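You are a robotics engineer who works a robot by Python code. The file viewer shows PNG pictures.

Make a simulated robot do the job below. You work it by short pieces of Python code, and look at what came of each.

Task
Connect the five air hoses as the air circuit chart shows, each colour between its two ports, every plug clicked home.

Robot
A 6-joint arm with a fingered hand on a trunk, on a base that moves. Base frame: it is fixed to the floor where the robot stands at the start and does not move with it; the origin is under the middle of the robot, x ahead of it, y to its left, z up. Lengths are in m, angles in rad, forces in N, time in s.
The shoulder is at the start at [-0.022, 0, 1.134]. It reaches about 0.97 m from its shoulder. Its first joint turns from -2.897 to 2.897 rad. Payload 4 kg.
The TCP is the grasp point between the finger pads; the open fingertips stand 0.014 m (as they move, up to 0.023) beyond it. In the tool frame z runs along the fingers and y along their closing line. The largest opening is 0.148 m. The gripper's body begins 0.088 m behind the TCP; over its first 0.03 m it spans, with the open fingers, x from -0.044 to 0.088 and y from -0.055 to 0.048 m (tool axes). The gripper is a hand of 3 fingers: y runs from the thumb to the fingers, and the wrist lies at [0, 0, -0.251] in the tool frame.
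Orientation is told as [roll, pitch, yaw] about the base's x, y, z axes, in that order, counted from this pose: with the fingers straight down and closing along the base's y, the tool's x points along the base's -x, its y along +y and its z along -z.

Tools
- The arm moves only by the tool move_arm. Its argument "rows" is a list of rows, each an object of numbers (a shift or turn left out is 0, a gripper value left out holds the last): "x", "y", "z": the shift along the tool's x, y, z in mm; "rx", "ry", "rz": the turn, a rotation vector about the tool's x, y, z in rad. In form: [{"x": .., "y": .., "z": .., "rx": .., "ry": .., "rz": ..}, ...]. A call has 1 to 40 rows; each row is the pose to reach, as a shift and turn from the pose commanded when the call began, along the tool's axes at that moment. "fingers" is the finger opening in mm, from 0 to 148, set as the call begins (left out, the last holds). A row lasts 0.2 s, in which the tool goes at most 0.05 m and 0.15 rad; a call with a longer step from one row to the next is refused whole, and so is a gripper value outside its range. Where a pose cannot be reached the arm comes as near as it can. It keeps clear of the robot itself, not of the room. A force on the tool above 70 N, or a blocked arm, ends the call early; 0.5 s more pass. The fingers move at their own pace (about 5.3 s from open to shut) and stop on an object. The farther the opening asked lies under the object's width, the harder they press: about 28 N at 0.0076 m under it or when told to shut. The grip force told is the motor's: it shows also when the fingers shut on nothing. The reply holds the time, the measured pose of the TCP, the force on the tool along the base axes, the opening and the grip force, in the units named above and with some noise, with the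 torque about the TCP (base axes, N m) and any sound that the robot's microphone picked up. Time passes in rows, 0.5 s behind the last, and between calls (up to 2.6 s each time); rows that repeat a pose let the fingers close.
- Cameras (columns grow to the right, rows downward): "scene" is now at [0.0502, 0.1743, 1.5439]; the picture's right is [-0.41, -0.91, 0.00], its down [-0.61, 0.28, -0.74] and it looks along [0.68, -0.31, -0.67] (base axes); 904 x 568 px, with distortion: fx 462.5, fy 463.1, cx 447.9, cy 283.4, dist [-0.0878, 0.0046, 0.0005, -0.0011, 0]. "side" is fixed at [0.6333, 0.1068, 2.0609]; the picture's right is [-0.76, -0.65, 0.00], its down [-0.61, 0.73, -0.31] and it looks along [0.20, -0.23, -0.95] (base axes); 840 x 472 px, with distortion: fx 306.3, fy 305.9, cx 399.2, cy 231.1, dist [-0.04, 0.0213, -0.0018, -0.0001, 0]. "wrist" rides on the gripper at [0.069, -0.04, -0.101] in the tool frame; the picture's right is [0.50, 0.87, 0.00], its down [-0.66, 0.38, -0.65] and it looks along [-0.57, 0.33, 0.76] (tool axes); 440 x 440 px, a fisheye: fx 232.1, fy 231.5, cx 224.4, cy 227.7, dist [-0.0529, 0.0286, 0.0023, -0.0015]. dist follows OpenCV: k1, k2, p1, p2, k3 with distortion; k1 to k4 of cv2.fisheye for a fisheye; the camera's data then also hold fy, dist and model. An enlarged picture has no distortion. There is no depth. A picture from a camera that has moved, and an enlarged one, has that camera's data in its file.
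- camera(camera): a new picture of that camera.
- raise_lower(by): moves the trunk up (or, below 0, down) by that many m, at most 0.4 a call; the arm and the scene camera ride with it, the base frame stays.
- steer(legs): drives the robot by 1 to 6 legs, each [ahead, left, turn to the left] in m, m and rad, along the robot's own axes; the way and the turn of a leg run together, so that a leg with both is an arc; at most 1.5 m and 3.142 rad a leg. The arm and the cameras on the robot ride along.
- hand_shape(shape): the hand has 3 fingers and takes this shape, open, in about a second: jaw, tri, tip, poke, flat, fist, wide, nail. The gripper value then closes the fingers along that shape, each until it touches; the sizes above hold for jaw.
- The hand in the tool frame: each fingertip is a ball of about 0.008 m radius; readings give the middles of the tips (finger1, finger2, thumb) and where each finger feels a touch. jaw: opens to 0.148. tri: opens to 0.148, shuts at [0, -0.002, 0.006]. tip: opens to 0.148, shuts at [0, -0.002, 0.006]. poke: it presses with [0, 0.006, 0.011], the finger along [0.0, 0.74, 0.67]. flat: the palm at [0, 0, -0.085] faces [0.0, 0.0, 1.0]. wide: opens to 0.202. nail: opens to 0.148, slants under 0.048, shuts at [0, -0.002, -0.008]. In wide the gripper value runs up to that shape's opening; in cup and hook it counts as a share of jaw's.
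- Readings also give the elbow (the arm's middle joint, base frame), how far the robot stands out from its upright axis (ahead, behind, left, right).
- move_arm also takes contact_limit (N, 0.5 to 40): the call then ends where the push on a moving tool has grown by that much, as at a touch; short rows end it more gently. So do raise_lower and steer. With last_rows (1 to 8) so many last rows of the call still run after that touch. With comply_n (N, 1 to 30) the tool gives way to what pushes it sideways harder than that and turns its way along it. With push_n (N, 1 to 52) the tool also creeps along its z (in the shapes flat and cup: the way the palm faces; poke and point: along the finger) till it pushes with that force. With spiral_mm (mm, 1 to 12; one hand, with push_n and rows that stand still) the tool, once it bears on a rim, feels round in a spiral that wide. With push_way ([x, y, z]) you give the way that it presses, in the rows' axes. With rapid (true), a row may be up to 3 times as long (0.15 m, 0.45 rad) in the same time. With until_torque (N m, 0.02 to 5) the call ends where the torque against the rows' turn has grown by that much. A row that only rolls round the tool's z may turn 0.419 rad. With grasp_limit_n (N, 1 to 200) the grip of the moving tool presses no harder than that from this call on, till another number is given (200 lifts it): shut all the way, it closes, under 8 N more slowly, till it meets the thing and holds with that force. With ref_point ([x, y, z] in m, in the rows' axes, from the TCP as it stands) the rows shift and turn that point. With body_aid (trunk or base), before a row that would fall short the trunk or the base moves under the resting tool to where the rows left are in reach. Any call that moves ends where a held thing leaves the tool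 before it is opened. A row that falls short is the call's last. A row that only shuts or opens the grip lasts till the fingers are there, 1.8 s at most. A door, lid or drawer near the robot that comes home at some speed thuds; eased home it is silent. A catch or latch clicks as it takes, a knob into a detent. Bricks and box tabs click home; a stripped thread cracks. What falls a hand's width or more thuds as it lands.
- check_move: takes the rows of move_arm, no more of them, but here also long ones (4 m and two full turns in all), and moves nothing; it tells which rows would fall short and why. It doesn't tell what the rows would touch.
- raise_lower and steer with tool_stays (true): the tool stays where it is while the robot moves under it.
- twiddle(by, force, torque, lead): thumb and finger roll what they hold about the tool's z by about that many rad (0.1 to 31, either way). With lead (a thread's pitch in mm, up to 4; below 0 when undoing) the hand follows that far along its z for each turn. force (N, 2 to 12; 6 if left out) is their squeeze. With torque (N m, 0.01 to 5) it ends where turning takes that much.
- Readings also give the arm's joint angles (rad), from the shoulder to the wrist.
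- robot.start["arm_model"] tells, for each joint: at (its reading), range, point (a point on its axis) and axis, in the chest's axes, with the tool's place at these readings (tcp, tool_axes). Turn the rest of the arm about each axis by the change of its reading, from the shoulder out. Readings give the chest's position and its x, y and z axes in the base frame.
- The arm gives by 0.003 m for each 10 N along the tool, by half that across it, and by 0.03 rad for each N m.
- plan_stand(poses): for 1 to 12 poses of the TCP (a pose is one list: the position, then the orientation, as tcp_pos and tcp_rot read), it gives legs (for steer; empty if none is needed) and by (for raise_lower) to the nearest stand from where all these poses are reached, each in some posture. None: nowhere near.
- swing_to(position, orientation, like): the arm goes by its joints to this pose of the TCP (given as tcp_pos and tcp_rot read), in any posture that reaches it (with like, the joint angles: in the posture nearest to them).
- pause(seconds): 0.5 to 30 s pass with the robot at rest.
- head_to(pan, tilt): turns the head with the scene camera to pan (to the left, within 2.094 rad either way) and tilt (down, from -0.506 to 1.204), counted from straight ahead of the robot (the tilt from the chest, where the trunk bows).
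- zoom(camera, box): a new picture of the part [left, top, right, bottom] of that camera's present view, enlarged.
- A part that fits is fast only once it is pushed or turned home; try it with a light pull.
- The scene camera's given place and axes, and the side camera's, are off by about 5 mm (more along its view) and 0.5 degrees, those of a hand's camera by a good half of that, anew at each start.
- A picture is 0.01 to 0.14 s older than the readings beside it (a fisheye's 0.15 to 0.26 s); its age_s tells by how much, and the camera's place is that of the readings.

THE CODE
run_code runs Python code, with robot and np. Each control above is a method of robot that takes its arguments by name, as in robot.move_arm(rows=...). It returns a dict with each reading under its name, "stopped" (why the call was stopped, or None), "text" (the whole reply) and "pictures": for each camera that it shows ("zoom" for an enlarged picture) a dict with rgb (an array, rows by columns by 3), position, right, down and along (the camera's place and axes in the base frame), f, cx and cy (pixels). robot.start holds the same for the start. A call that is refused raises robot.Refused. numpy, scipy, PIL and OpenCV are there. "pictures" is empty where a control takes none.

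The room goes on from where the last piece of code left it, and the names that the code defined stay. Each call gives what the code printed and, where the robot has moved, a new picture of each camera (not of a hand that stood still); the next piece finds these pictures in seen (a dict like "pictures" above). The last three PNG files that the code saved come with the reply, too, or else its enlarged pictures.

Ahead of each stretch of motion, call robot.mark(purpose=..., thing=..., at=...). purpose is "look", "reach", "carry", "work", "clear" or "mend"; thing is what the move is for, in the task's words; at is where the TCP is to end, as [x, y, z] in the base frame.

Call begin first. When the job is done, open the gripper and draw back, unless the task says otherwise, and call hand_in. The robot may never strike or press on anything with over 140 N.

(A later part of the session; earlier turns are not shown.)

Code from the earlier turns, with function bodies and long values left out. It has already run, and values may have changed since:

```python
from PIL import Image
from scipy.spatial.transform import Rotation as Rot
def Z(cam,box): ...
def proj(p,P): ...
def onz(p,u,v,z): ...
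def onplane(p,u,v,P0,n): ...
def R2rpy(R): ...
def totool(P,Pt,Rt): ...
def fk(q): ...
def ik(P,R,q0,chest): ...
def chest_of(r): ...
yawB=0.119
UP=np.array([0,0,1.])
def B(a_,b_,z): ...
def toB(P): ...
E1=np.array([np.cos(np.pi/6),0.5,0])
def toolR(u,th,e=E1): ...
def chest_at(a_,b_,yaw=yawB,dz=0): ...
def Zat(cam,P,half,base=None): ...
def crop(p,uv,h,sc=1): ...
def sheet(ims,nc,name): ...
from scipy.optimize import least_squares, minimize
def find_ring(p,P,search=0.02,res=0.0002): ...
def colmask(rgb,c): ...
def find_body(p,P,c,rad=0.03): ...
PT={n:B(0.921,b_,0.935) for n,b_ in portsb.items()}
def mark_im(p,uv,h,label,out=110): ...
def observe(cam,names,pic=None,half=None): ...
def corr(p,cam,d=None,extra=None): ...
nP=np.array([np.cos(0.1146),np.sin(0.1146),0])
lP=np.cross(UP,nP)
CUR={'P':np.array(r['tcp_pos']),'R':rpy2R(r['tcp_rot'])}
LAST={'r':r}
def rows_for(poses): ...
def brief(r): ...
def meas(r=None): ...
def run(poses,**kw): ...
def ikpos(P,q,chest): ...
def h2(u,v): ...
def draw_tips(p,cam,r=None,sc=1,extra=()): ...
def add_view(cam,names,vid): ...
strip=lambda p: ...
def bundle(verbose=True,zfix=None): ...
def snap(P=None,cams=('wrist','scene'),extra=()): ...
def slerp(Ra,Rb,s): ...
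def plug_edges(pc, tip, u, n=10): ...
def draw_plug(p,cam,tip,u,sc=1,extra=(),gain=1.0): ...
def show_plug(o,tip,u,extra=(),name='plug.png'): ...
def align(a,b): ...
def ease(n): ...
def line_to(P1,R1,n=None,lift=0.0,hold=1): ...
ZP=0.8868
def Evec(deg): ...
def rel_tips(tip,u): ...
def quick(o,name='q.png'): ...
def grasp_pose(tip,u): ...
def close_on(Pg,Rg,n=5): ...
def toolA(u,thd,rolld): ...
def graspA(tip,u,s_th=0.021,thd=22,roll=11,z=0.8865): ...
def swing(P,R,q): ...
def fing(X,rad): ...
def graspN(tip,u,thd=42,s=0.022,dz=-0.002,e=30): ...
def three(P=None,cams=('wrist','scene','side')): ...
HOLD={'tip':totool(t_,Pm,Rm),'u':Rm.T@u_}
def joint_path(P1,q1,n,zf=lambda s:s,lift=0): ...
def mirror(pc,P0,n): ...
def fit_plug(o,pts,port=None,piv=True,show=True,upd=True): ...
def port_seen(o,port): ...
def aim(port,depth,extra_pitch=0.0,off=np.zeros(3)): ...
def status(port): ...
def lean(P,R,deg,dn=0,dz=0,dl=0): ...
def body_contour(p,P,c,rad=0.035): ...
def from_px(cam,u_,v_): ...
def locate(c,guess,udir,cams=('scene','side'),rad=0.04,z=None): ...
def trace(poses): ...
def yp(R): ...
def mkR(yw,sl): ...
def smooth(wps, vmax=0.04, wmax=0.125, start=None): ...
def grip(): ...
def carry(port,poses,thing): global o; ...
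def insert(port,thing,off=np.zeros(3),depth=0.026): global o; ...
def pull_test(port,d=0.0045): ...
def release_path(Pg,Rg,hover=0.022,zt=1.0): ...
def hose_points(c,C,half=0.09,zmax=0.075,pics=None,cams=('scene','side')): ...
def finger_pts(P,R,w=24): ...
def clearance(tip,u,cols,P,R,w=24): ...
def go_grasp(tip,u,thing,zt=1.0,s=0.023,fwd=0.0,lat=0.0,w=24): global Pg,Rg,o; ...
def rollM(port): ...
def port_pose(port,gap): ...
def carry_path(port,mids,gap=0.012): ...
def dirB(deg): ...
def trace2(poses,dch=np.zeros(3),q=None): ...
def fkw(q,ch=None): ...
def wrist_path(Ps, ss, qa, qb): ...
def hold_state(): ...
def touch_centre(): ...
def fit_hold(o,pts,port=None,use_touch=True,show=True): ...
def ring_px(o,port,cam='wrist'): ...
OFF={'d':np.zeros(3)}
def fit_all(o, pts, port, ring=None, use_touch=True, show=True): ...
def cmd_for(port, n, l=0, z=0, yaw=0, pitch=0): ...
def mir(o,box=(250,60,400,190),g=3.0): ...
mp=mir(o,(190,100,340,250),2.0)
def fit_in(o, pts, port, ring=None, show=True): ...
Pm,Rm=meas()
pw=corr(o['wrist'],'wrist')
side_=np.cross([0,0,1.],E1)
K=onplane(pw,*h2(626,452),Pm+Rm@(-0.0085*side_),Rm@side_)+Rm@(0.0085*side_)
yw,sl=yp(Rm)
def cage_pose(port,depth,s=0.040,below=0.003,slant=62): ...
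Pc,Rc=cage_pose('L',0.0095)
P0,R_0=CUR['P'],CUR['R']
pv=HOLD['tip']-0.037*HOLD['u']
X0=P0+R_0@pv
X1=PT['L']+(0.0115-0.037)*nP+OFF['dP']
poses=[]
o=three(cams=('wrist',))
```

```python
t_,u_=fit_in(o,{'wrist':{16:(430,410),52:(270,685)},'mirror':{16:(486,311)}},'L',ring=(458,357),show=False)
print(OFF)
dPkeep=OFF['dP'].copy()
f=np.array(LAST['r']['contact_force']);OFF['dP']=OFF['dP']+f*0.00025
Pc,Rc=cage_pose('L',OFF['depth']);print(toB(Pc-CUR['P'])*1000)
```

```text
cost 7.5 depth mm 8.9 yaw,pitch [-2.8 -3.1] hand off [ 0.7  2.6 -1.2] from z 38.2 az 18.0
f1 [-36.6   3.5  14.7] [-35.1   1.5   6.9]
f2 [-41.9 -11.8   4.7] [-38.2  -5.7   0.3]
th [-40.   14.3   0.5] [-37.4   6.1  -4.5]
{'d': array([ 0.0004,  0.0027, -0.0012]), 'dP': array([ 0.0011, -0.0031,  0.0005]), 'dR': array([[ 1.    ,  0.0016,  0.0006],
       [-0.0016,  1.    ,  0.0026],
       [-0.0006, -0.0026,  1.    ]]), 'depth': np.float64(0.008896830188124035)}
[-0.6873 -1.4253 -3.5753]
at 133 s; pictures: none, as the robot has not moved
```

```python
def recage(port,thing,Pc,Rc):
    global o
    P0,R_0=CUR['P'],CUR['R'];ang=np.linalg.norm(Rot.from_matrix(R_0.T@Rc).as_rotvec())
    ss_=(0.0,0.12,0.45,0.8,1.0) if ang<0.4 else (0,0.08,0.28,0.5,0.72,0.9,1.0)
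    poses=[(P0+s*(Pc-P0),slerp(R_0,Rc,s)) for s in ss_];assert trace(poses)
    robot.mark(purpose='work',thing=thing,at=Pc.tolist())
    r=run(poses,fingers=20);assert not r['stopped']
    r=run([(Pc,Rc)]*5,fingers=0,grasp_limit_n=8)
    rel_tips(PT[port]+OFF['depth']*nP-OFF['d'],nP);status(port)
    o=three(cams=('wrist','side'));quick(o)
recage('L','yellow hose plug',Pc,Rc)
```

```text
rows 5 ok True q end [-0.49  0.88  0.    1.53  0.98 -0.67  0.22] max dq [0.01 0.01 0.   0.08 0.26 0.02 0.2 ] q5 -0.67 -0.63 step 0.001 0.1
t: 135.9 | tcp_pos: [0.9058, 0.0689, 0.9356] | tcp_rot: [0.901, 0.728, -2.035] | contact_force: [-3.3, 0.0, 0.2] | wrist_torque: [-0.05, 0.01, -0.16] | width: 0.0204 | gripper_force: 0.1 | fingertips: [[0.0158, 0.0094, -0.0085], [-0.0166, 0.0086, -0.0077], [0.0006, -0.018, -0.0085]] | joint angles: [-0.489, 0.874, 0.0, 1.536, 0.977, -0.67, 0.23] | joints allow a turn about the tool's z of: [2.793, -3.142] | chest position: [0.1912, -0.2658, 1.1383]
  err mm [-1.367   1.9539  0.3422] rot [0.002  0.0006 0.0001]
t: 137.6 | tcp_pos: [0.9055, 0.0675, 0.9361] | tcp_rot: [0.903, 0.729, -2.031] | contact_force: [-1.1, 0.8, 3.8] | mean force: [-1.92, 0.99, 1.67] | wrist_torque: [-0.02, -0.03, -0.02] | width: 0.0111 | gripper_force: 7.5 | fingertips: [[0.0091, 0.0047, -0.0078], [-0.0123, 0.0077, -0.008], [-0.0004, -0.0149, -0.0082]] | touch: [[0.0052, 0.0016, -0.0004], [-0.0089, 0.003, -0.0081], [-0.0027, -0.0091, -0.0079]] | joint angles: [-0.487, 0.874, 0.0, 1.536, 0.974, -0.67, 0.234] | joints allow a turn about the tool's z of: [2.793, -3.142] | chest position: [0.1912, -0.2658, 1.1383]
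  err mm [-1.8311  0.5994  0.8422] rot [ 0.0022 -0.0011  0.0028]
f1 [-34.1   2.5  14. ] [-29.9   1.9   6.1]
f2 [-42.3 -13.2   1.6] [-42.1  -7.4   1.1]
th [-42.9  11.8  -3.6] [-42.3   5.8  -1.9]
nominal tip-port [7.3 1.8 3.5] force n,l,z [-1.8  1.2  1.7]
at 138 s; pictures: scene, wrist, side, w.png, sd.png
```

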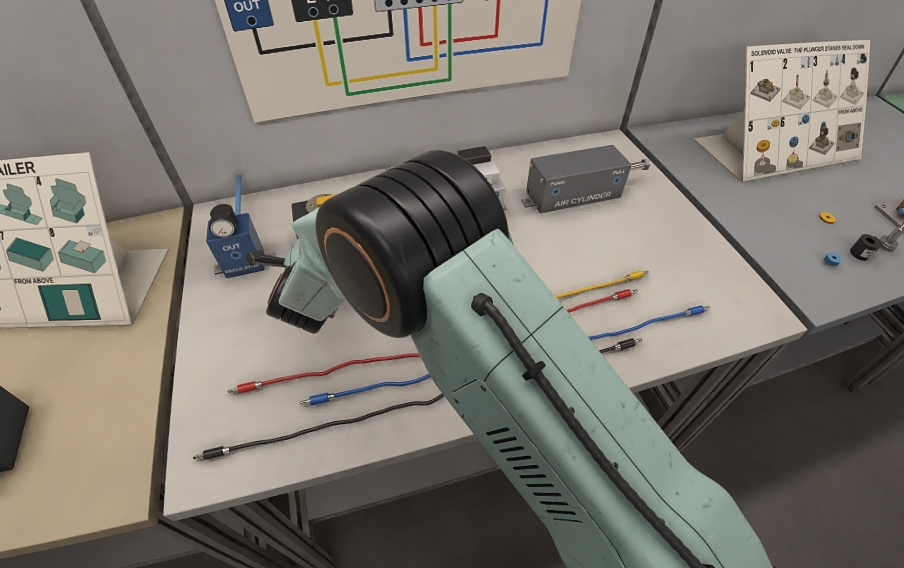

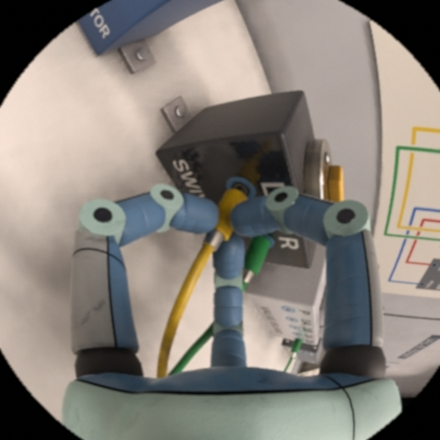

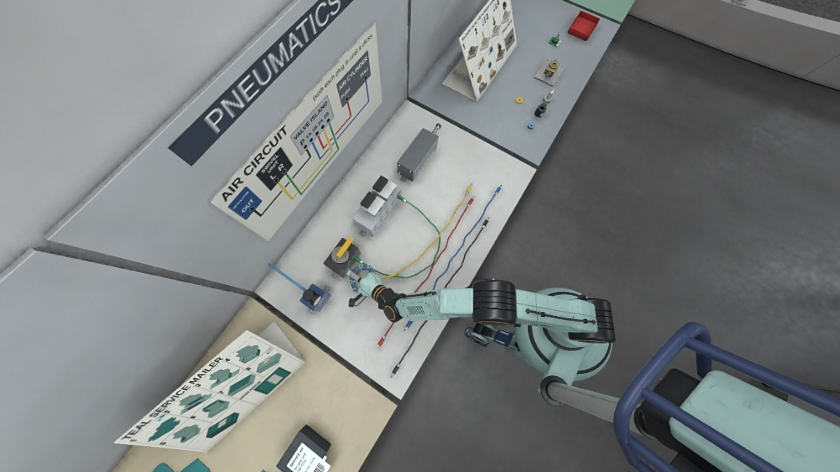

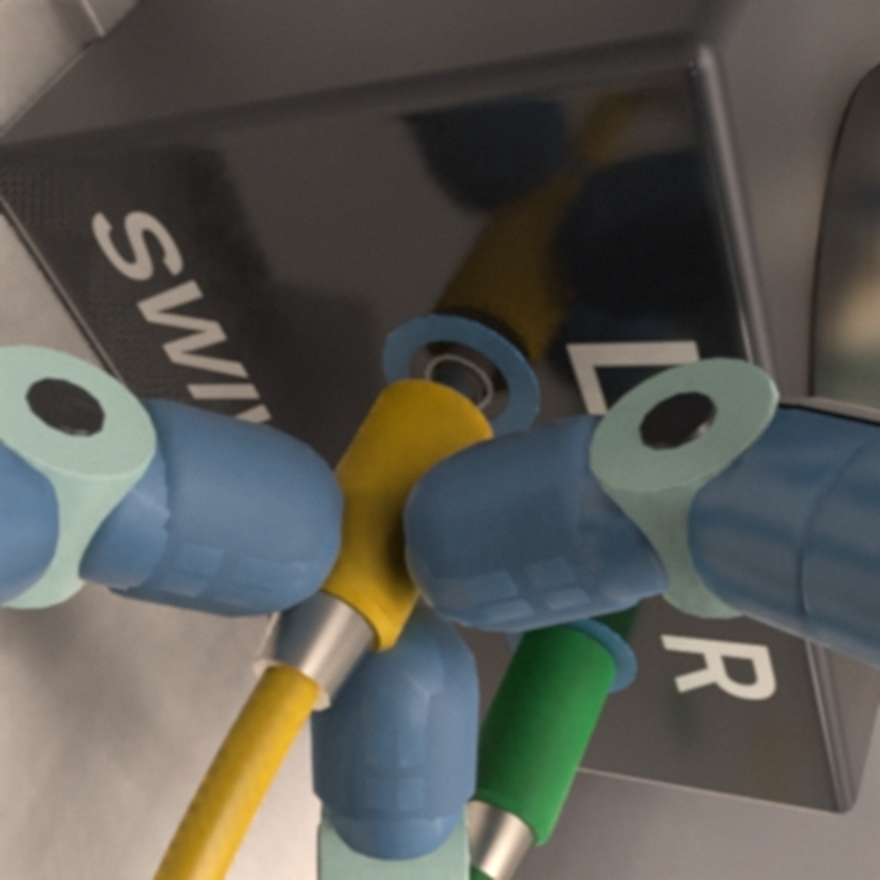

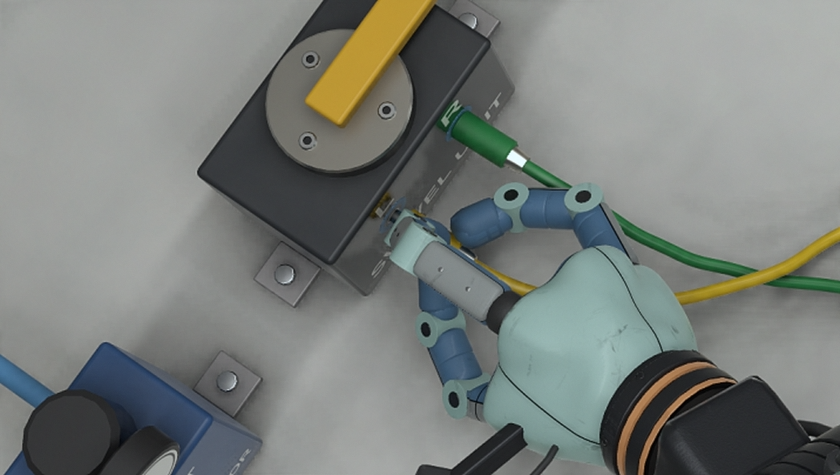

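```python
def lean2(port,P,R,deg,dn=0,dz=0,dl=0):
    M=rollM(port);R2=Rot.from_rotvec(-(M@lP)*np.radians(deg)).as_matrix()@R;pv=np.array([-0.005,-0.003,-0.005])
    return P+R@pv-R2@pv+dn*nP+dz*(M@UP)+dl*(M@lP),R2
def press(port,thing,D=0.017,deg=4,dz=0.0):
    global o
    P0,R_0=CUR['P'],CUR['R']
    poses=[lean2(port,P0,R_0,deg*s,D*s,dz*s) for s in (0.02,0.06,0.15,0.33,0.55,0.78,1.0)]
    robot.mark(purpose='work',thing=thing,at=(P0+0.007*nP).tolist())
    r=run(poses,grasp_limit_n=200);status(port);rel_tips(PT[port]+0.016*nP-OFF['d'],nP)
    o=three(cams=('wrist','side'));quick(o)
    return 'snap' in r['text'] or 'click' in r['text']
ok=press('L','yellow hose plug');print(ok)
```

```text
t: 139.5 | tcp_pos: [0.9149, 0.0721, 0.9375] | tcp_rot: [0.975, 0.765, -1.977] | contact_force: [-17.1, -1.5, 4.8] | wrist_torque: [-0.08, 0.15, -0.18] | width: 0.0105 | gripper_force: 27.1 | fingertips: [[0.0062, 0.004, -0.0109], [-0.0123, 0.0077, -0.008], [-0.0004, -0.0138, -0.0078]] | touch: [[0.0029, 0.0, -0.0044], [-0.0101, 0.002, -0.003], [-0.004, -0.0101, -0.0041]] | joint angles: [-0.483, 0.909, 0.0, 1.508, 0.897, -0.721, 0.298] | joints allow a turn about the tool's z of: [2.618, -3.316] | chest position: [0.1901, -0.2656, 1.138] | heard: snap
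  err mm [-8.7395  4.0393  1.7573] rot [ 0.0049  0.0041 -0.004 ]
nominal tip-port [17.   5.5  6.8] force n,l,z [-17.2   0.5   4.8]
f1 [-36.2   4.9  14.1] [-32.2   5.5   6.8]
f2 [-39.4  -9.8   2.3] [-35.2  -4.3  -1.6]
th [-39.3  14.4  -2.4] [-36.5   9.   -4.2]
True
at 139 s; pictures: scene, wrist, side, w.png, sd.png
```

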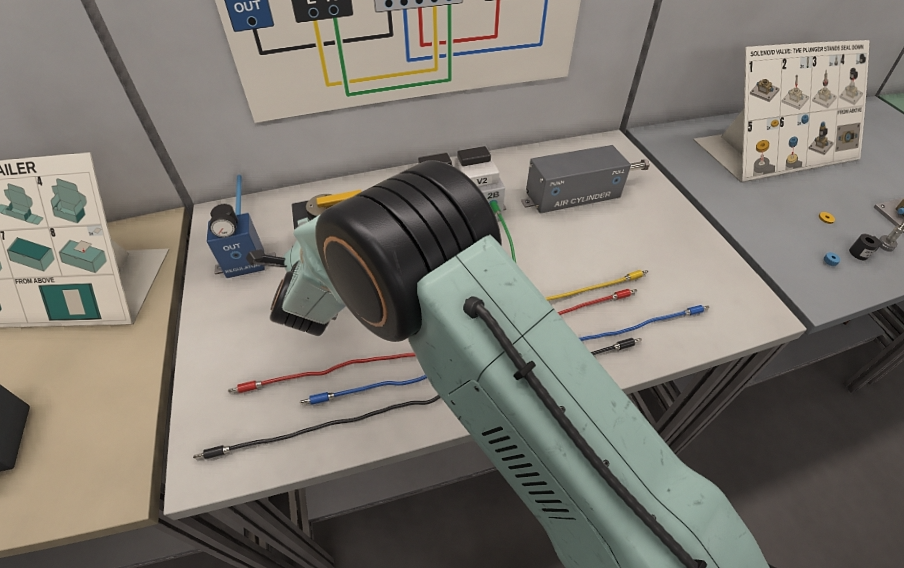

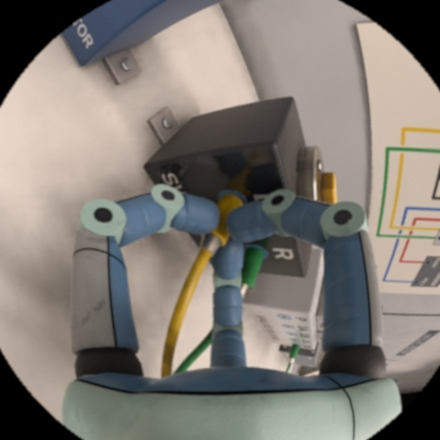

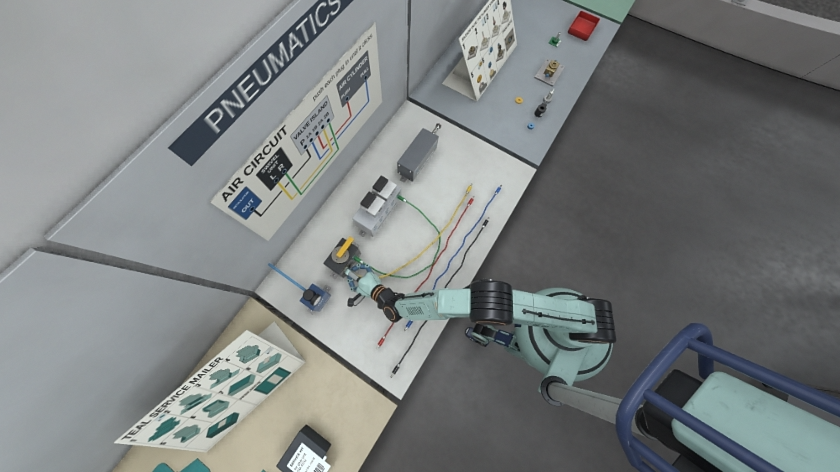

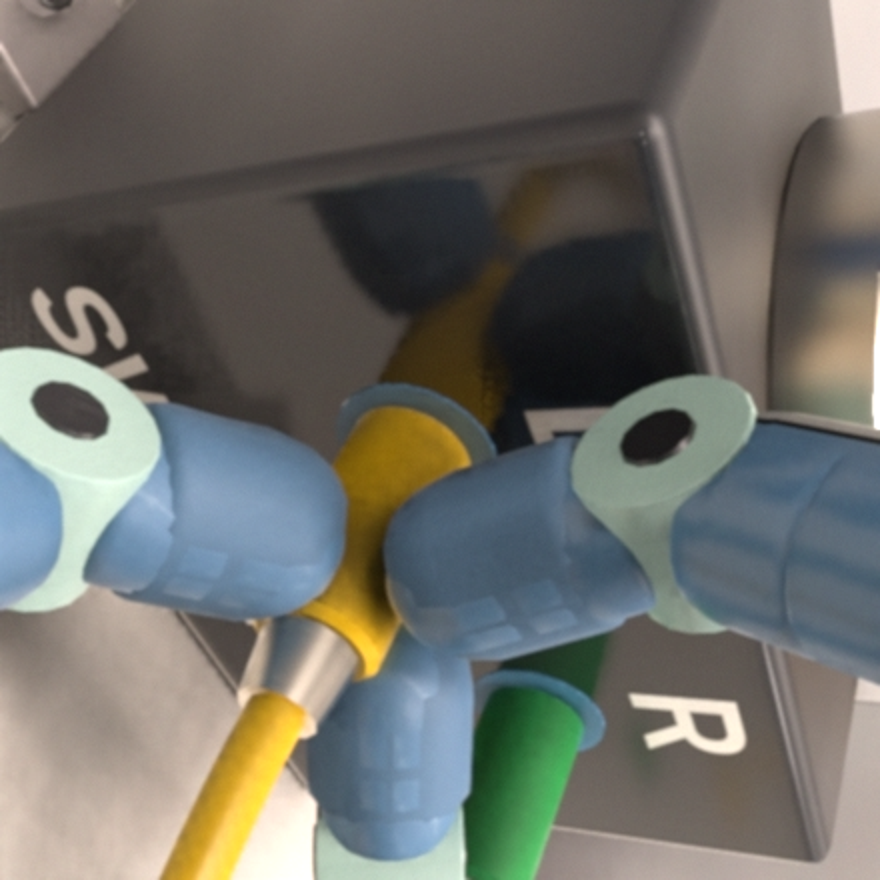

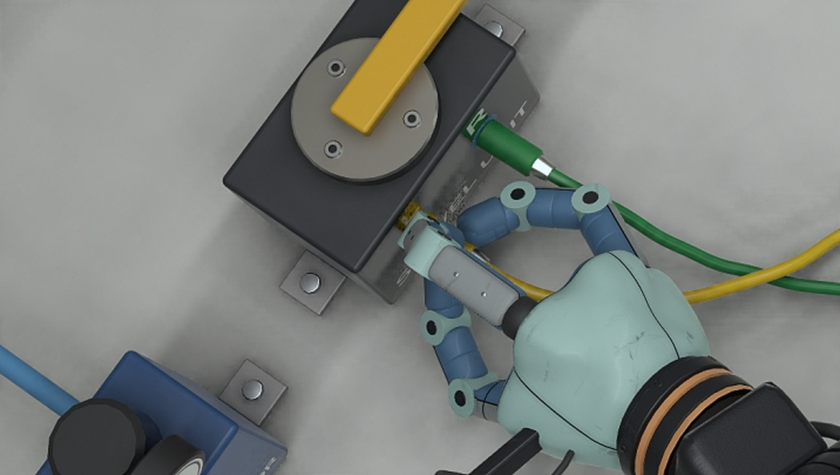

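```python
def pull_test(port,thing,d=0.0045):
    global o
    Pm,Rm=meas();R=CUR['R'];P=CUR['P']+nP*((Pm-CUR['P'])@nP)
    robot.mark(purpose='work',thing=thing,at=(P-d*nP).tolist())
    r=run([(P-0.001*nP,R),(P-d*nP,R),(P-d*nP,R)]);status(port)
    o=three(cams=('wrist',));quick(o)
pull_test('L','yellow hose plug')
Image.fromarray(Z('scene',[480,170,760,346])['rgb']).save('s.png')
Image.fromarray(Z('side',[330,160,560,289])['rgb']).save('sd.png')
```

```text
t: 140.3 | tcp_pos: [0.9128, 0.0705, 0.9375] | tcp_rot: [0.986, 0.771, -1.971] | contact_force: [7.4, 3.3, 5.3] | wrist_torque: [-0.08, -0.01, -0.06] | width: 0.0074 | gripper_force: 27.9 | fingertips: [[0.0071, 0.0044, -0.0105], [-0.0119, 0.0071, -0.0066], [0.0004, -0.0138, -0.0072]] | touch: [[0.0023, 0.0006, -0.0028], [-0.0101, 0.0018, -0.0026], [-0.0034, -0.0087, -0.0043]] | joint angles: [-0.487, 0.901, 0.0, 1.532, 0.874, -0.738, 0.325] | joints allow a turn about the tool's z of: [2.618, -3.316] | chest position: [0.1939, -0.2657, 1.1378]
  err mm [2.2425 2.6416 1.7573] rot [ 0.0073 -0.0055 -0.0056]
nominal tip-port [14.7  4.1  7.2] force n,l,z [7.7 2.4 5.3]
at 140 s; pictures: scene, wrist, side, w.png, s.png, sd.png
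```

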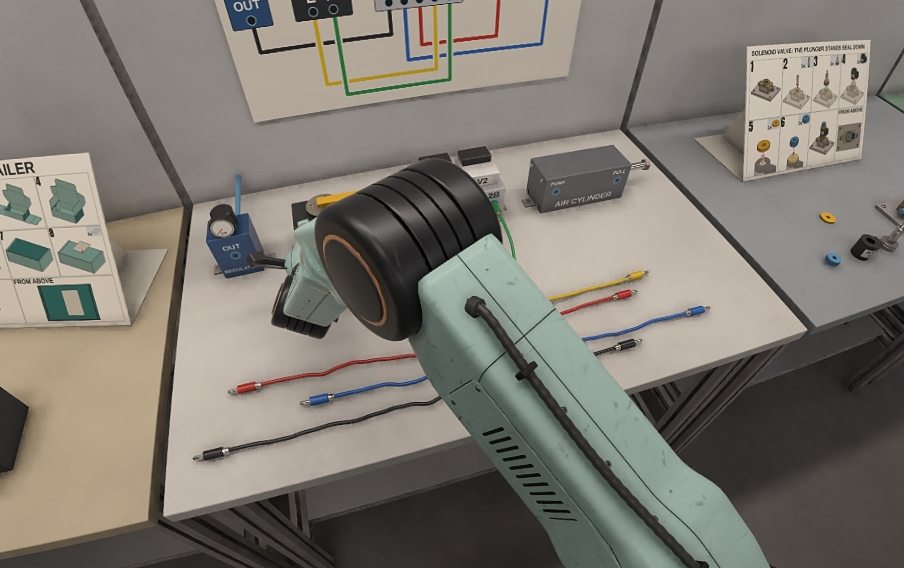

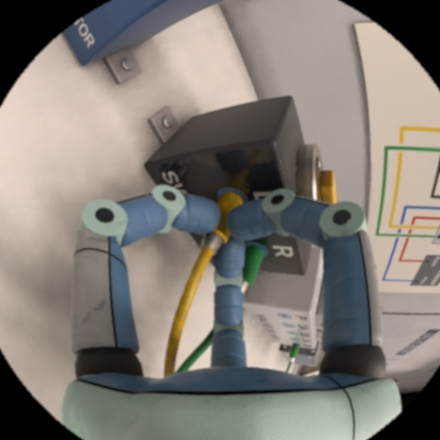

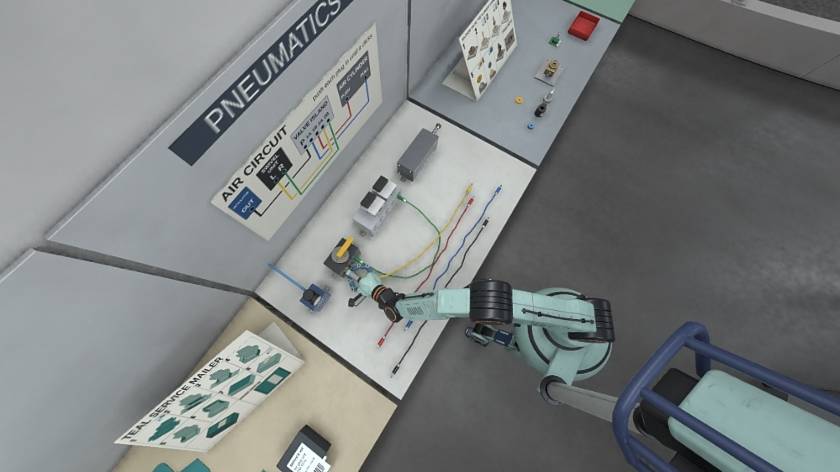

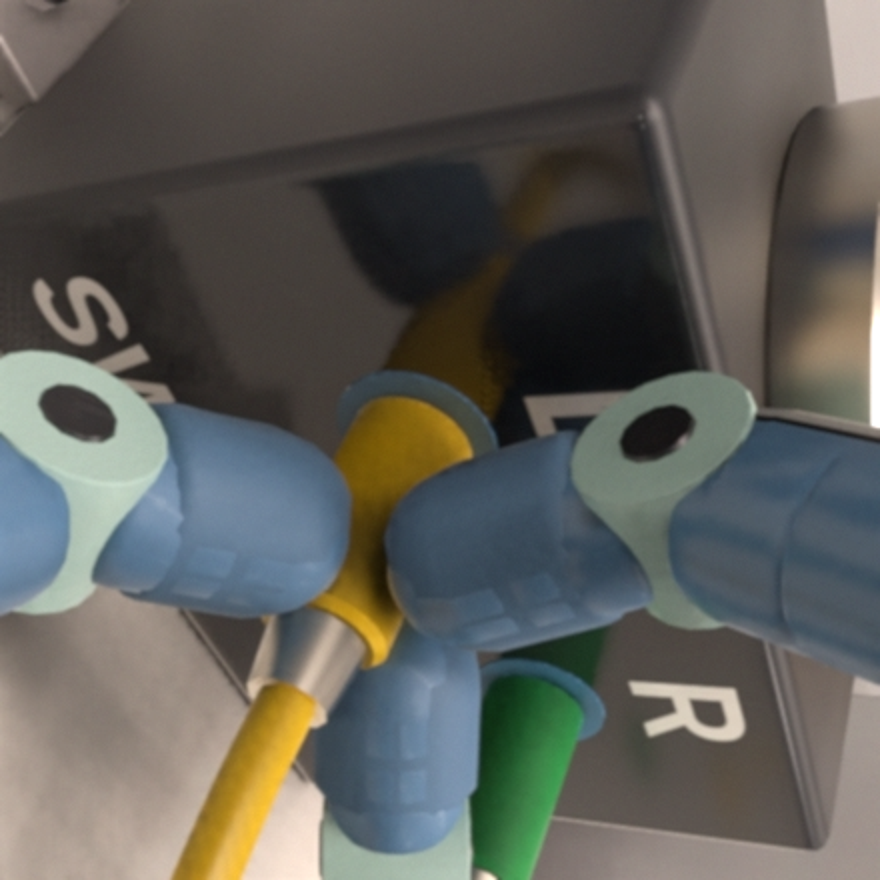

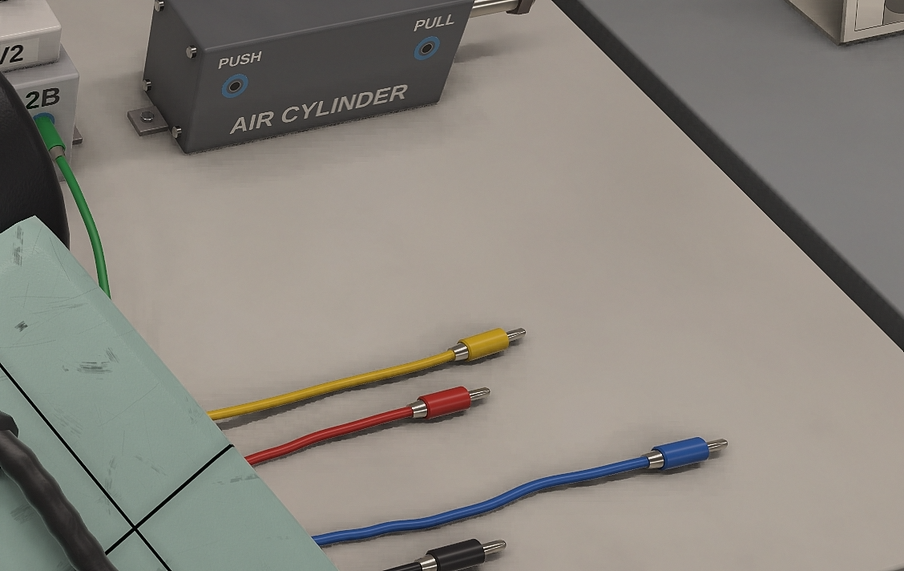

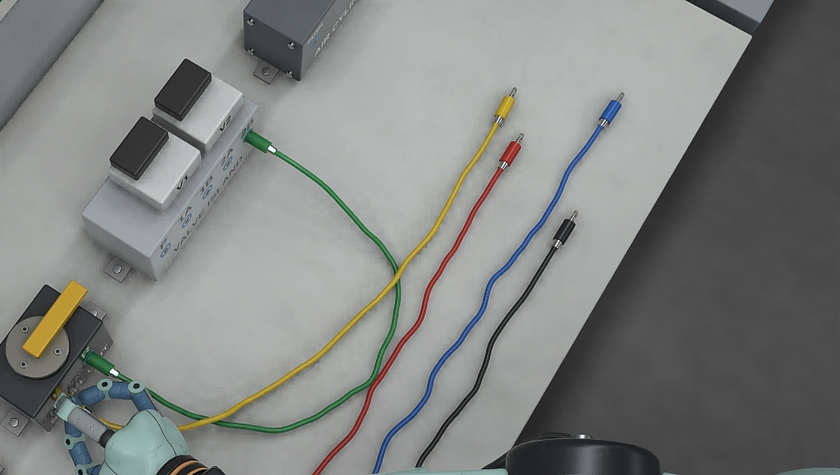

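```python
tr_,ur_=locate('r',from_px('scene',620,295),dirB(-90))
tip,u=locate('y',from_px('scene',634,276),dirB(-85))
F=np.stack([u,np.cross(UP,u),UP],1)
print('red tip, rear',((tr_-tip)@F*1000).round(),((tr_-0.044*ur_-tip)@F*1000).round())
Pg,Rg=graspN(tip,u,thd=40,s=0.022)
for nm,p in finger_pts(Pg,Rg,24).items(): print(nm,((p[[0,7,11,15]]-tip)@F*1000).round(0).tolist())
H=clearance(tip,u,'yr',Pg,Rg)
```

```text
scene [ 0.6751 -0.5506  0.8868] dir deg -90.7 fit mm 0.12
side [ 0.6757 -0.5515  0.8868] dir deg -90.5 fit mm 0.22
scene [ 0.7088 -0.5975  0.8868] dir deg -86.7 fit mm 0.17
side [ 0.7093 -0.598   0.8868] dir deg -85.8 fit mm 0.26
red tip, rear [-49. -33.   0.] [-93. -30.   0.]
f1 [[-16.0, 0.0, 20.0], [-5.0, 0.0, 39.0], [-8.0, 0.0, 53.0], [-11.0, 0.0, 73.0]]
f2 [[-40.0, -18.0, -0.0], [-52.0, -36.0, -1.0], [-64.0, -42.0, 6.0], [-78.0, -51.0, 16.0]]
th [[-40.0, 18.0, -0.0], [-52.0, 36.0, -1.0], [-64.0, 42.0, 6.0], [-78.0, 51.0, 16.0]]
y f1 gap mm 1.2 finger [-16.   0.  20.] hose [-23.  -2.  11.]
y f2 gap mm 0.3 finger [-93. -36.  47.] hose [-92. -27.  42.]
y th gap mm 2.9 finger [-40.  18.  -0.] hose [-37.   5.  -1.]
y [(-110, [3.0, -2.0]), (-95, [-12.0, 18.0]), (-80, [-3.0, -1.0]), (-65, [-4.0, -1.0]), (-50, [0.0, -3.0]), (-35, [-1.0, 3.0]), (-20, [-0.0, 1.0])]
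r f2 gap mm -2.2 finger [-60. -40.   4.] hose [-66. -35.   2.]
r [(-110, [-28.0, -1.0]), (-95, [-35.0, 14.0]), (-80, [-31.0, 3.0]), (-65, [-31.0, -1.0])]
at 140 s; pictures: loc.png
```

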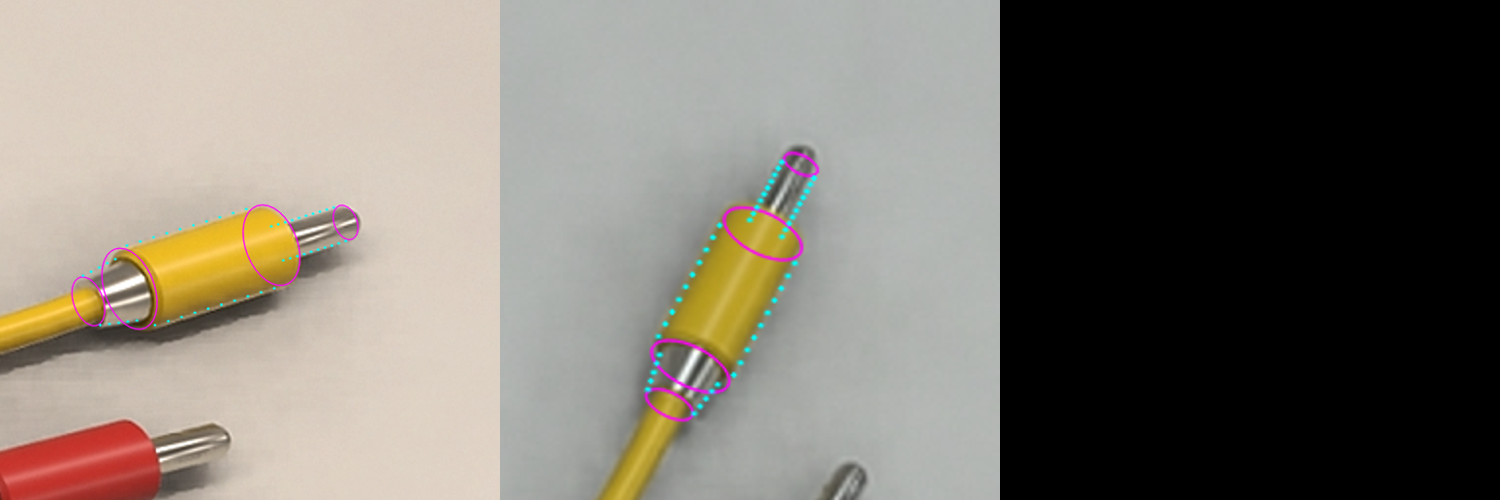

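```python
def gap_plug(P,R,w,t,u_):
    pts=np.concatenate(list(finger_pts(P,R,w).values()));s=(t-pts)@u_;rr=np.linalg.norm(np.cross(pts-t,u_),axis=1);g=[]
    for s0,s1,rad in [(0.001,0.016,0.003),(0.016,0.044,0.007),(0.044,0.052,0.005)]:
        g.append(np.hypot(np.maximum(0,np.maximum(s0-s,s-s1)),np.maximum(0,rr-rad)).min())
    return (min(g)-0.0085)*1000
l_=np.cross(UP,u);hd0=np.degrees(np.arctan2(u[1],u[0])-yawB);G0=tip-0.038*u
def hp(fwd,lat,dy,h,thd=39):
    ud=dirB(hd0+dy);P,R=graspN(G0+(fwd*u+lat*l_)/1000+0.038*ud,ud,thd=thd,s=0.022);return P+UP*h/1000,R
for w in (24,20):
  print('w',w)
  for fwd in (0,3):
    for dy in (0,5,10,15,20):
        print(fwd,dy,[round(gap_plug(*hp(fwd,lat,dy,0),w,tr_,ur_),1) for lat in (0,5,10,15,20,25,30,35)])
for fwd in (8,12,16):
    print(fwd,[round(gap_plug(*hp(fwd,0,dy,4),24,tr_,ur_),1) for dy in (0,5,10,15)])
```

```text
w 24
0 0 [np.float64(-8.5), np.float64(-8.5), np.float64(-7.1), np.float64(-7.0), np.float64(-4.0), np.float64(-0.5), np.float64(3.1), np.float64(6.6)]
0 5 [np.float64(-7.2), np.float64(-8.5), np.float64(-7.8), np.float64(-5.8), np.float64(-4.9), np.float64(-1.9), np.float64(1.3), np.float64(4.7)]
0 10 [np.float64(-4.0), np.float64(-7.7), np.float64(-8.0), np.float64(-5.5), np.float64(-3.2), np.float64(-2.4), np.float64(0.2), np.float64(3.1)]
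0 15 [np.float64(-1.5), np.float64(-4.0), np.float64(-6.7), np.float64(-5.9), np.float64(-3.1), np.float64(-0.2), np.float64(0.5), np.float64(2.5)]
0 20 [np.float64(1.5), np.float64(-1.0), np.float64(-3.0), np.float64(-4.2), np.float64(-3.1), np.float64(-0.6), np.float64(2.3), np.float64(3.7)]
3 0 [np.float64(-7.8), np.float64(-8.5), np.float64(-6.8), np.float64(-6.1), np.float64(-3.8), np.float64(-0.3), np.float64(3.2), np.float64(6.8)]
3 5 [np.float64(-4.9), np.float64(-8.2), np.float64(-7.6), np.float64(-4.4), np.float64(-3.5), np.float64(-1.7), np.float64(1.5), np.float64(4.8)]
3 10 [np.float64(-2.4), np.float64(-4.8), np.float64(-7.4), np.float64(-5.3), np.float64(-2.2), np.float64(-0.9), np.float64(0.6), np.float64(3.4)]
3 15 [np.float64(0.7), np.float64(-2.1), np.float64(-4.0), np.float64(-4.7), np.float64(-2.9), np.float64(0.1), np.float64(2.1), np.float64(3.2)]
3 20 [np.float64(4.1), np.float64(1.3), np.float64(-0.6), np.float64(-2.0), np.float64(-1.8), np.float64(-0.1), np.float64(2.4), np.float64(5.3)]
w 20
0 0 [np.float64(-8.5), np.float64(-8.5), np.float64(-6.5), np.float64(-5.7), np.float64(-2.7), np.float64(0.7), np.float64(4.2), np.float64(7.6)]
0 5 [np.float64(-7.0), np.float64(-8.5), np.float64(-6.4), np.float64(-5.1), np.float64(-3.7), np.float64(-0.7), np.float64(2.5), np.float64(5.7)]
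0 10 [np.float64(-5.1), np.float64(-7.3), np.float64(-6.8), np.float64(-3.8), np.float64(-2.6), np.float64(-1.3), np.float64(1.3), np.float64(4.2)]
0 15 [np.float64(-2.4), np.float64(-4.5), np.float64(-6.3), np.float64(-4.3), np.float64(-1.6), np.float64(0.3), np.float64(1.3), np.float64(3.4)]
0 20 [np.float64(0.8), np.float64(-1.7), np.float64(-3.0), np.float64(-3.7), np.float64(-1.8), np.float64(0.7), np.float64(3.5), np.float64(4.3)]
3 0 [np.float64(-7.4), np.float64(-8.5), np.float64(-5.5), np.float64(-5.1), np.float64(-2.5), np.float64(0.9), np.float64(4.3), np.float64(7.8)]
3 5 [np.float64(-6.1), np.float64(-7.7), np.float64(-6.3), np.float64(-3.1), np.float64(-2.7), np.float64(-0.5), np.float64(2.6), np.float64(5.9)]
3 10 [np.float64(-3.2), np.float64(-5.4), np.float64(-6.6), np.float64(-3.7), np.float64(-0.7), np.float64(-0.2), np.float64(1.6), np.float64(4.5)]
3 15 [np.float64(0.1), np.float64(-2.6), np.float64(-3.7), np.float64(-3.9), np.float64(-1.4), np.float64(1.4), np.float64(2.7), np.float64(4.0)]
3 20 [np.float64(3.5), np.float64(0.9), np.float64(-0.9), np.float64(-1.6), np.float64(-1.1), np.float64(1.1), np.float64(3.6), np.float64(6.0)]
8 [np.float64(-3.7), np.float64(-0.9), np.float64(2.4), np.float64(5.7)]
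12 [np.float64(-1.1), np.float64(2.3), np.float64(5.4), np.float64(8.8)]
16 [np.float64(1.5), np.float64(4.9), np.float64(8.4), np.float64(12.1)]
at 140 s; pictures: none, as the robot has not moved
```

```python
sw=[(16,-1,4,22),(16,-1,4,13),(16,0,5,7),(16,3,6,4),(16,9,8,3.5),(15,16,11,3.5),(12,23,13,3.5),(8,29,15,3.5),(3,33,16,3.5),(-2,35,16,3.5)]
print([round(float(gap_plug(*hp(*a),24,tr_,ur_)),1) for a in sw])
def leave_path(Pe,Re,zt=1.0,port=None):
    P0,R_0=meas()[0],CUR['R'];y0,s0=yp(R_0);y1,s1=yp(Re);r0=Rot.from_matrix(mkR(y0,s0).T@R_0).as_rotvec()[2];up=rollM(port)@UP
    Rz=lambda a:Rot.from_rotvec([0,0,a]).as_matrix()
    P0=CUR['P']+nP*((P0-CUR['P'])@nP)
    a_=[(P0-0.002*nP,R_0),(P0-0.004*nP,R_0),(P0-0.007*nP+0.003*up,R_0),(P0-0.012*nP+0.012*up,R_0)]
    Pu=P0-0.03*nP+0.02*(up-UP);Pu[2]=zt-0.012
    Pm_=(Pu+Pe)/2;Pm_[2]=zt
    return a_+smooth([(Pu,mkR(y0+0.04*(y1-y0),s0-0.04)@Rz(0.9*r0)),(Pm_,mkR(y0+0.55*(y1-y0),np.radians(56))@Rz(0.3*r0)),(Pe+0.04*UP,mkR(y0+0.97*(y1-y0),s1+0.02)),(Pe,Re)],start=a_[-1])
poses=leave_path(*hp(*sw[0]),port='L')+[hp(*a) for a in sw[1:]]
trace(poses)
print([toB(P).round(3).tolist() for P,R in poses])
```

```text
[16.0, 9.7, 6.4, 4.3, 3.0, 3.2, 3.7, 5.7, 6.1, 4.9]
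rows 34 ok True q end [ 0.31  0.73  0.    1.71  1.82 -0.51  0.01] max dq [0.08 0.07 0.   0.05 0.11 0.03 0.07] q5 -0.85 -0.5 step 0.038 0.104
[[0.913, -0.041, 0.936], [0.911, -0.041, 0.936], [0.908, -0.04, 0.939], [0.903, -0.039, 0.948], [0.893, -0.038, 0.973], [0.884, -0.037, 0.988], [0.874, -0.051, 0.992], [0.862, -0.086, 0.995], [0.851, -0.122, 0.996], [0.841, -0.16, 0.998], [0.832, -0.197, 0.999], [0.822, -0.234, 0.999], [0.813, -0.271, 1.0], [0.802, -0.309, 1.0], [0.792, -0.345, 1.0], [0.78, -0.382, 0.998], [0.769, -0.419, 0.995], [0.758, -0.456, 0.992], [0.747, -0.492, 0.987], [0.736, -0.529, 0.982], [0.725, -0.565, 0.975], [0.715, -0.599, 0.964], [0.71, -0.615, 0.952], [0.71, -0.615, 0.935], [0.71, -0.615, 0.911], [0.71, -0.615, 0.902], [0.711, -0.615, 0.896], [0.714, -0.615, 0.893], [0.72, -0.615, 0.892], [0.728, -0.613, 0.892], [0.735, -0.61, 0.892], [0.741, -0.605, 0.892], [0.745, -0.6, 0.892], [0.747, -0.595, 0.892]]
at 140 s; pictures: none, as the robot has not moved
```

```python
robot.mark(purpose='clear',thing='yellow hose plug in L',at=poses[5][0].tolist())
r=run(poses[:6],fingers=24);assert not r['stopped']
robot.mark(purpose='reach',thing='other yellow hose plug',at=poses[-1][0].tolist())
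r=run(poses[6:])
o=three();quick(o)
```

```text
t: 143.4 | tcp_pos: [0.8807, 0.0685, 0.9883] | tcp_rot: [0.914, 0.762, -2.077] | contact_force: [0.7, 0.1, 0.5] | wrist_torque: [0.01, 0.02, 0.01] | width: 0.0253 | gripper_force: 0.0 | fingertips: [[0.018, 0.0098, -0.0074], [-0.0175, 0.0101, -0.0091], [-0.0001, -0.02, -0.0085]] | joint angles: [-0.536, 0.75, 0.0, 1.634, 1.079, -0.726, 0.199] | joints allow a turn about the tool's z of: [2.793, -3.142] | chest position: [0.1916, -0.2652, 1.1379]
  err mm [-1.8087  0.8729  0.1599] rot [0.0041 0.0039 0.0019]
t: 149.3 | tcp_pos: [0.8115, -0.501, 0.8917] | tcp_rot: [0.38, 0.574, 2.67] | contact_force: [0.2, 0.0, 1.4] | wrist_torque: [0.04, -0.03, 0.01] | width: 0.0248 | gripper_force: 0.1 | fingertips: [[0.018, 0.0098, -0.0074], [-0.0175, 0.0101, -0.0091], [-0.0001, -0.02, -0.0085]] | touch: [-, -, [-0.0054, -0.0437, -0.0075]] | joint angles: [0.307, 0.731, 0.0, 1.703, 1.841, -0.508, -0.01] | joints allow a turn about the tool's z of: [2.967, -2.967] | chest position: [0.1915, -0.2651, 1.1379]
  err mm [-0.2869  0.9281 -0.3982] rot [0.0046 0.0003 0.0014]
at 149 s; pictures: scene, wrist, side, w.png, s.png, sd.png
```

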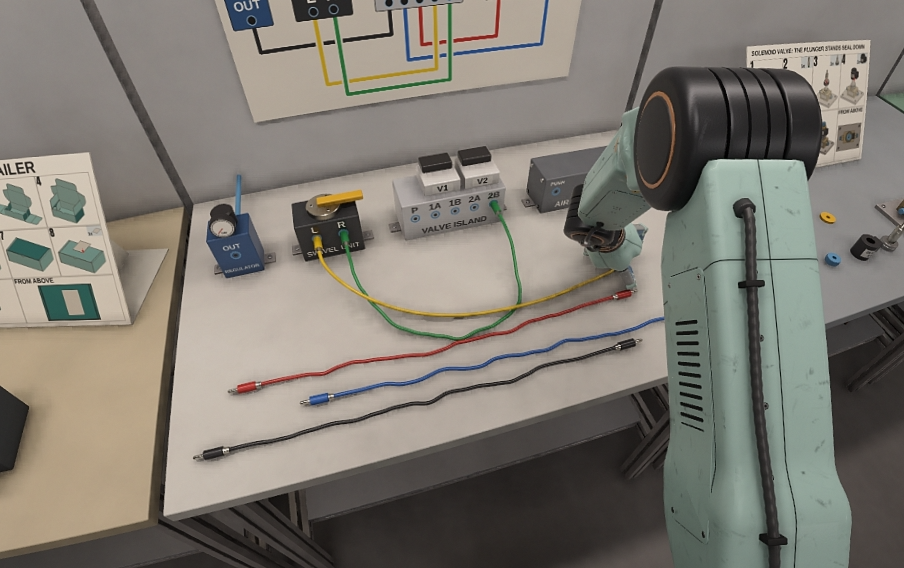

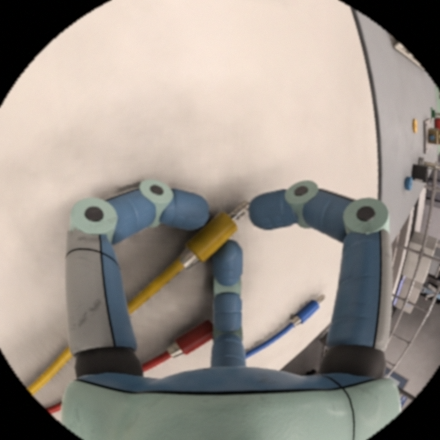

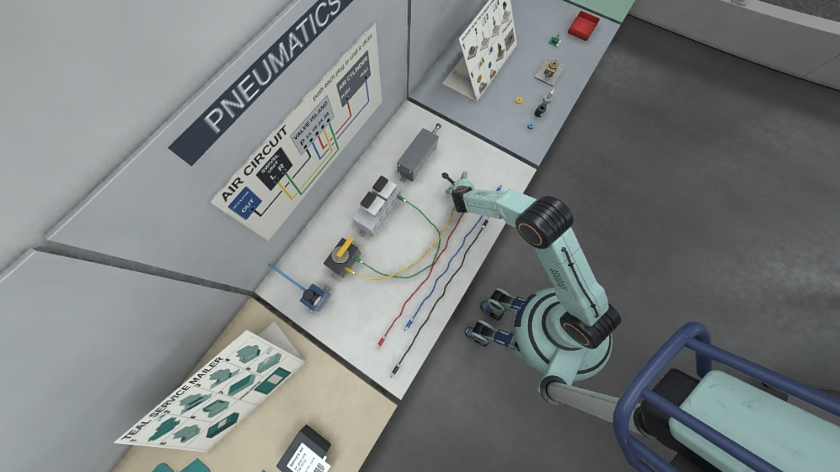

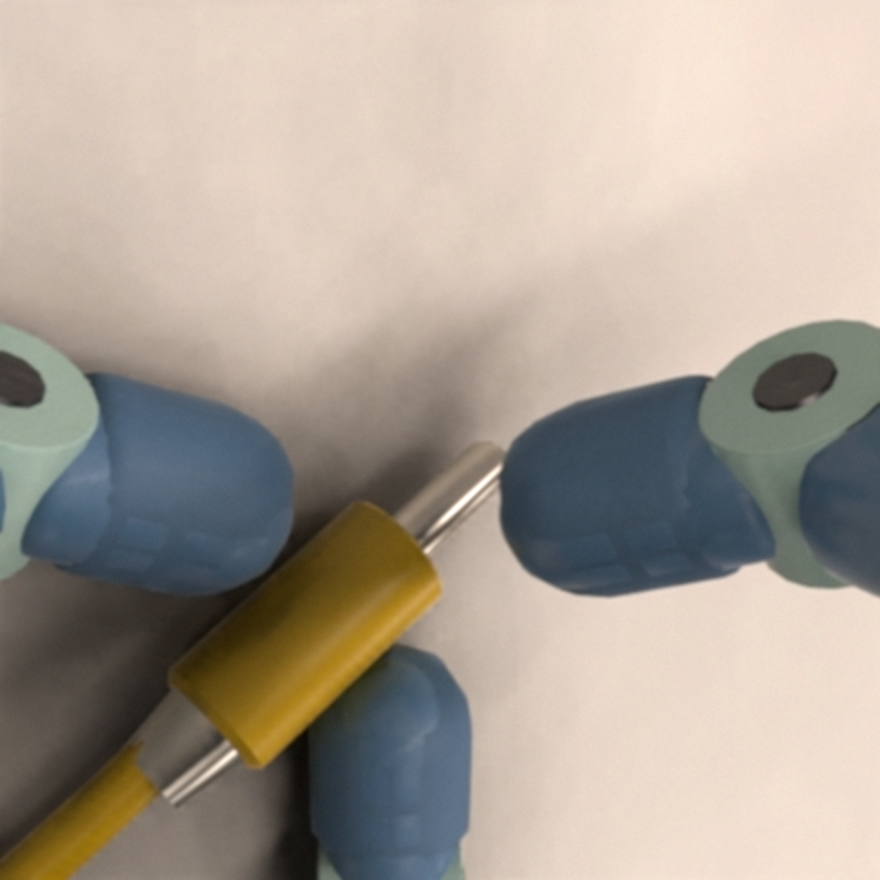

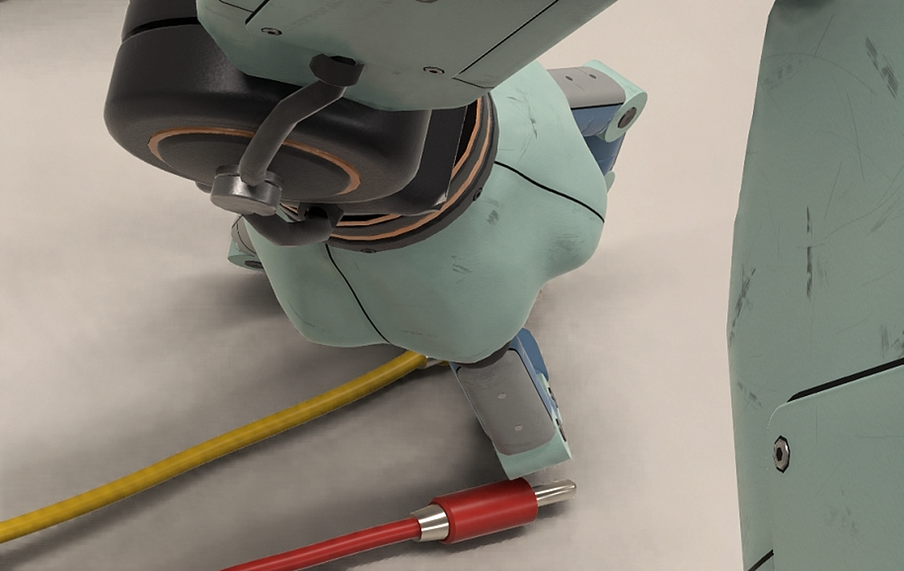

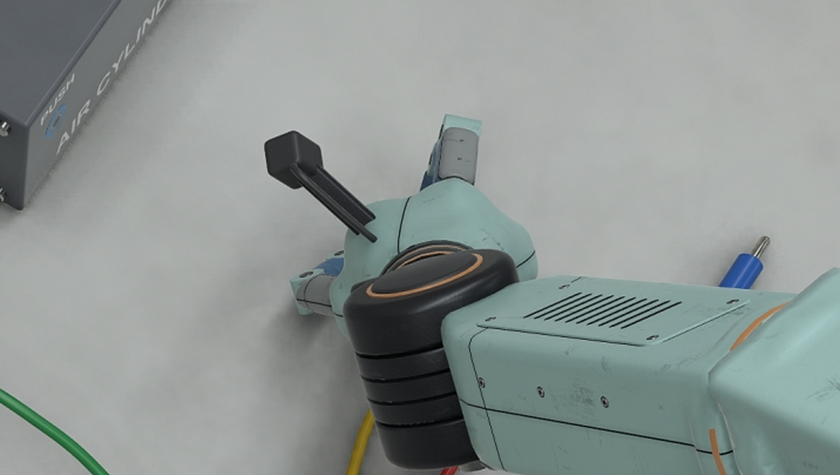

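```python
def on_bench(o,p16,p44):
    pw=corr(o['wrist'],'wrist');A=onz(pw,*h2(*p16),ZP);C=onz(pw,*h2(*p44),ZP);u=(A-C)/np.linalg.norm(A-C);tip=(A+C)/2+0.030*u
    print('tip',toB(tip),'len',round(np.linalg.norm(A-C)*1000,1),'heading',round(np.degrees(np.arctan2(u[1],u[0])-yawB),1),'hand',round(np.degrees(yp(meas()[1])[0]-yawB),1));rel_tips(tip,u)
    show_plug({'wrist':o['wrist']},tip,u);return tip,u
tip,u=on_bench(o,(398,550),(215,723))
l_=np.cross(UP,u);hd0=np.degrees(np.arctan2(u[1],u[0])-yawB);G0=tip-0.038*u
for fwd in (0,2,4):
    print(fwd,[round(float(gap_plug(*hp(fwd,lat,0,0),24,tr_,ur_)),1) for lat in (0,3,6,9)])
```

```text
tip [ 0.7479 -0.6123  0.8868] len 27.0 heading -73.4 hand -70.2
f1 [-6.9  4.9 23.5] None
f2 [-30.8 -14.4   5.6] None
th [-32.3  20.3   5.2] [-45.4  37.5  -5.8]
0 [-1.6, 0.2, 1.9, 3.7]
2 [-1.3, 0.6, 2.3, 4.1]
4 [-0.9, 1.0, 2.6, 4.5]
at 149 s; pictures: plug.png
```

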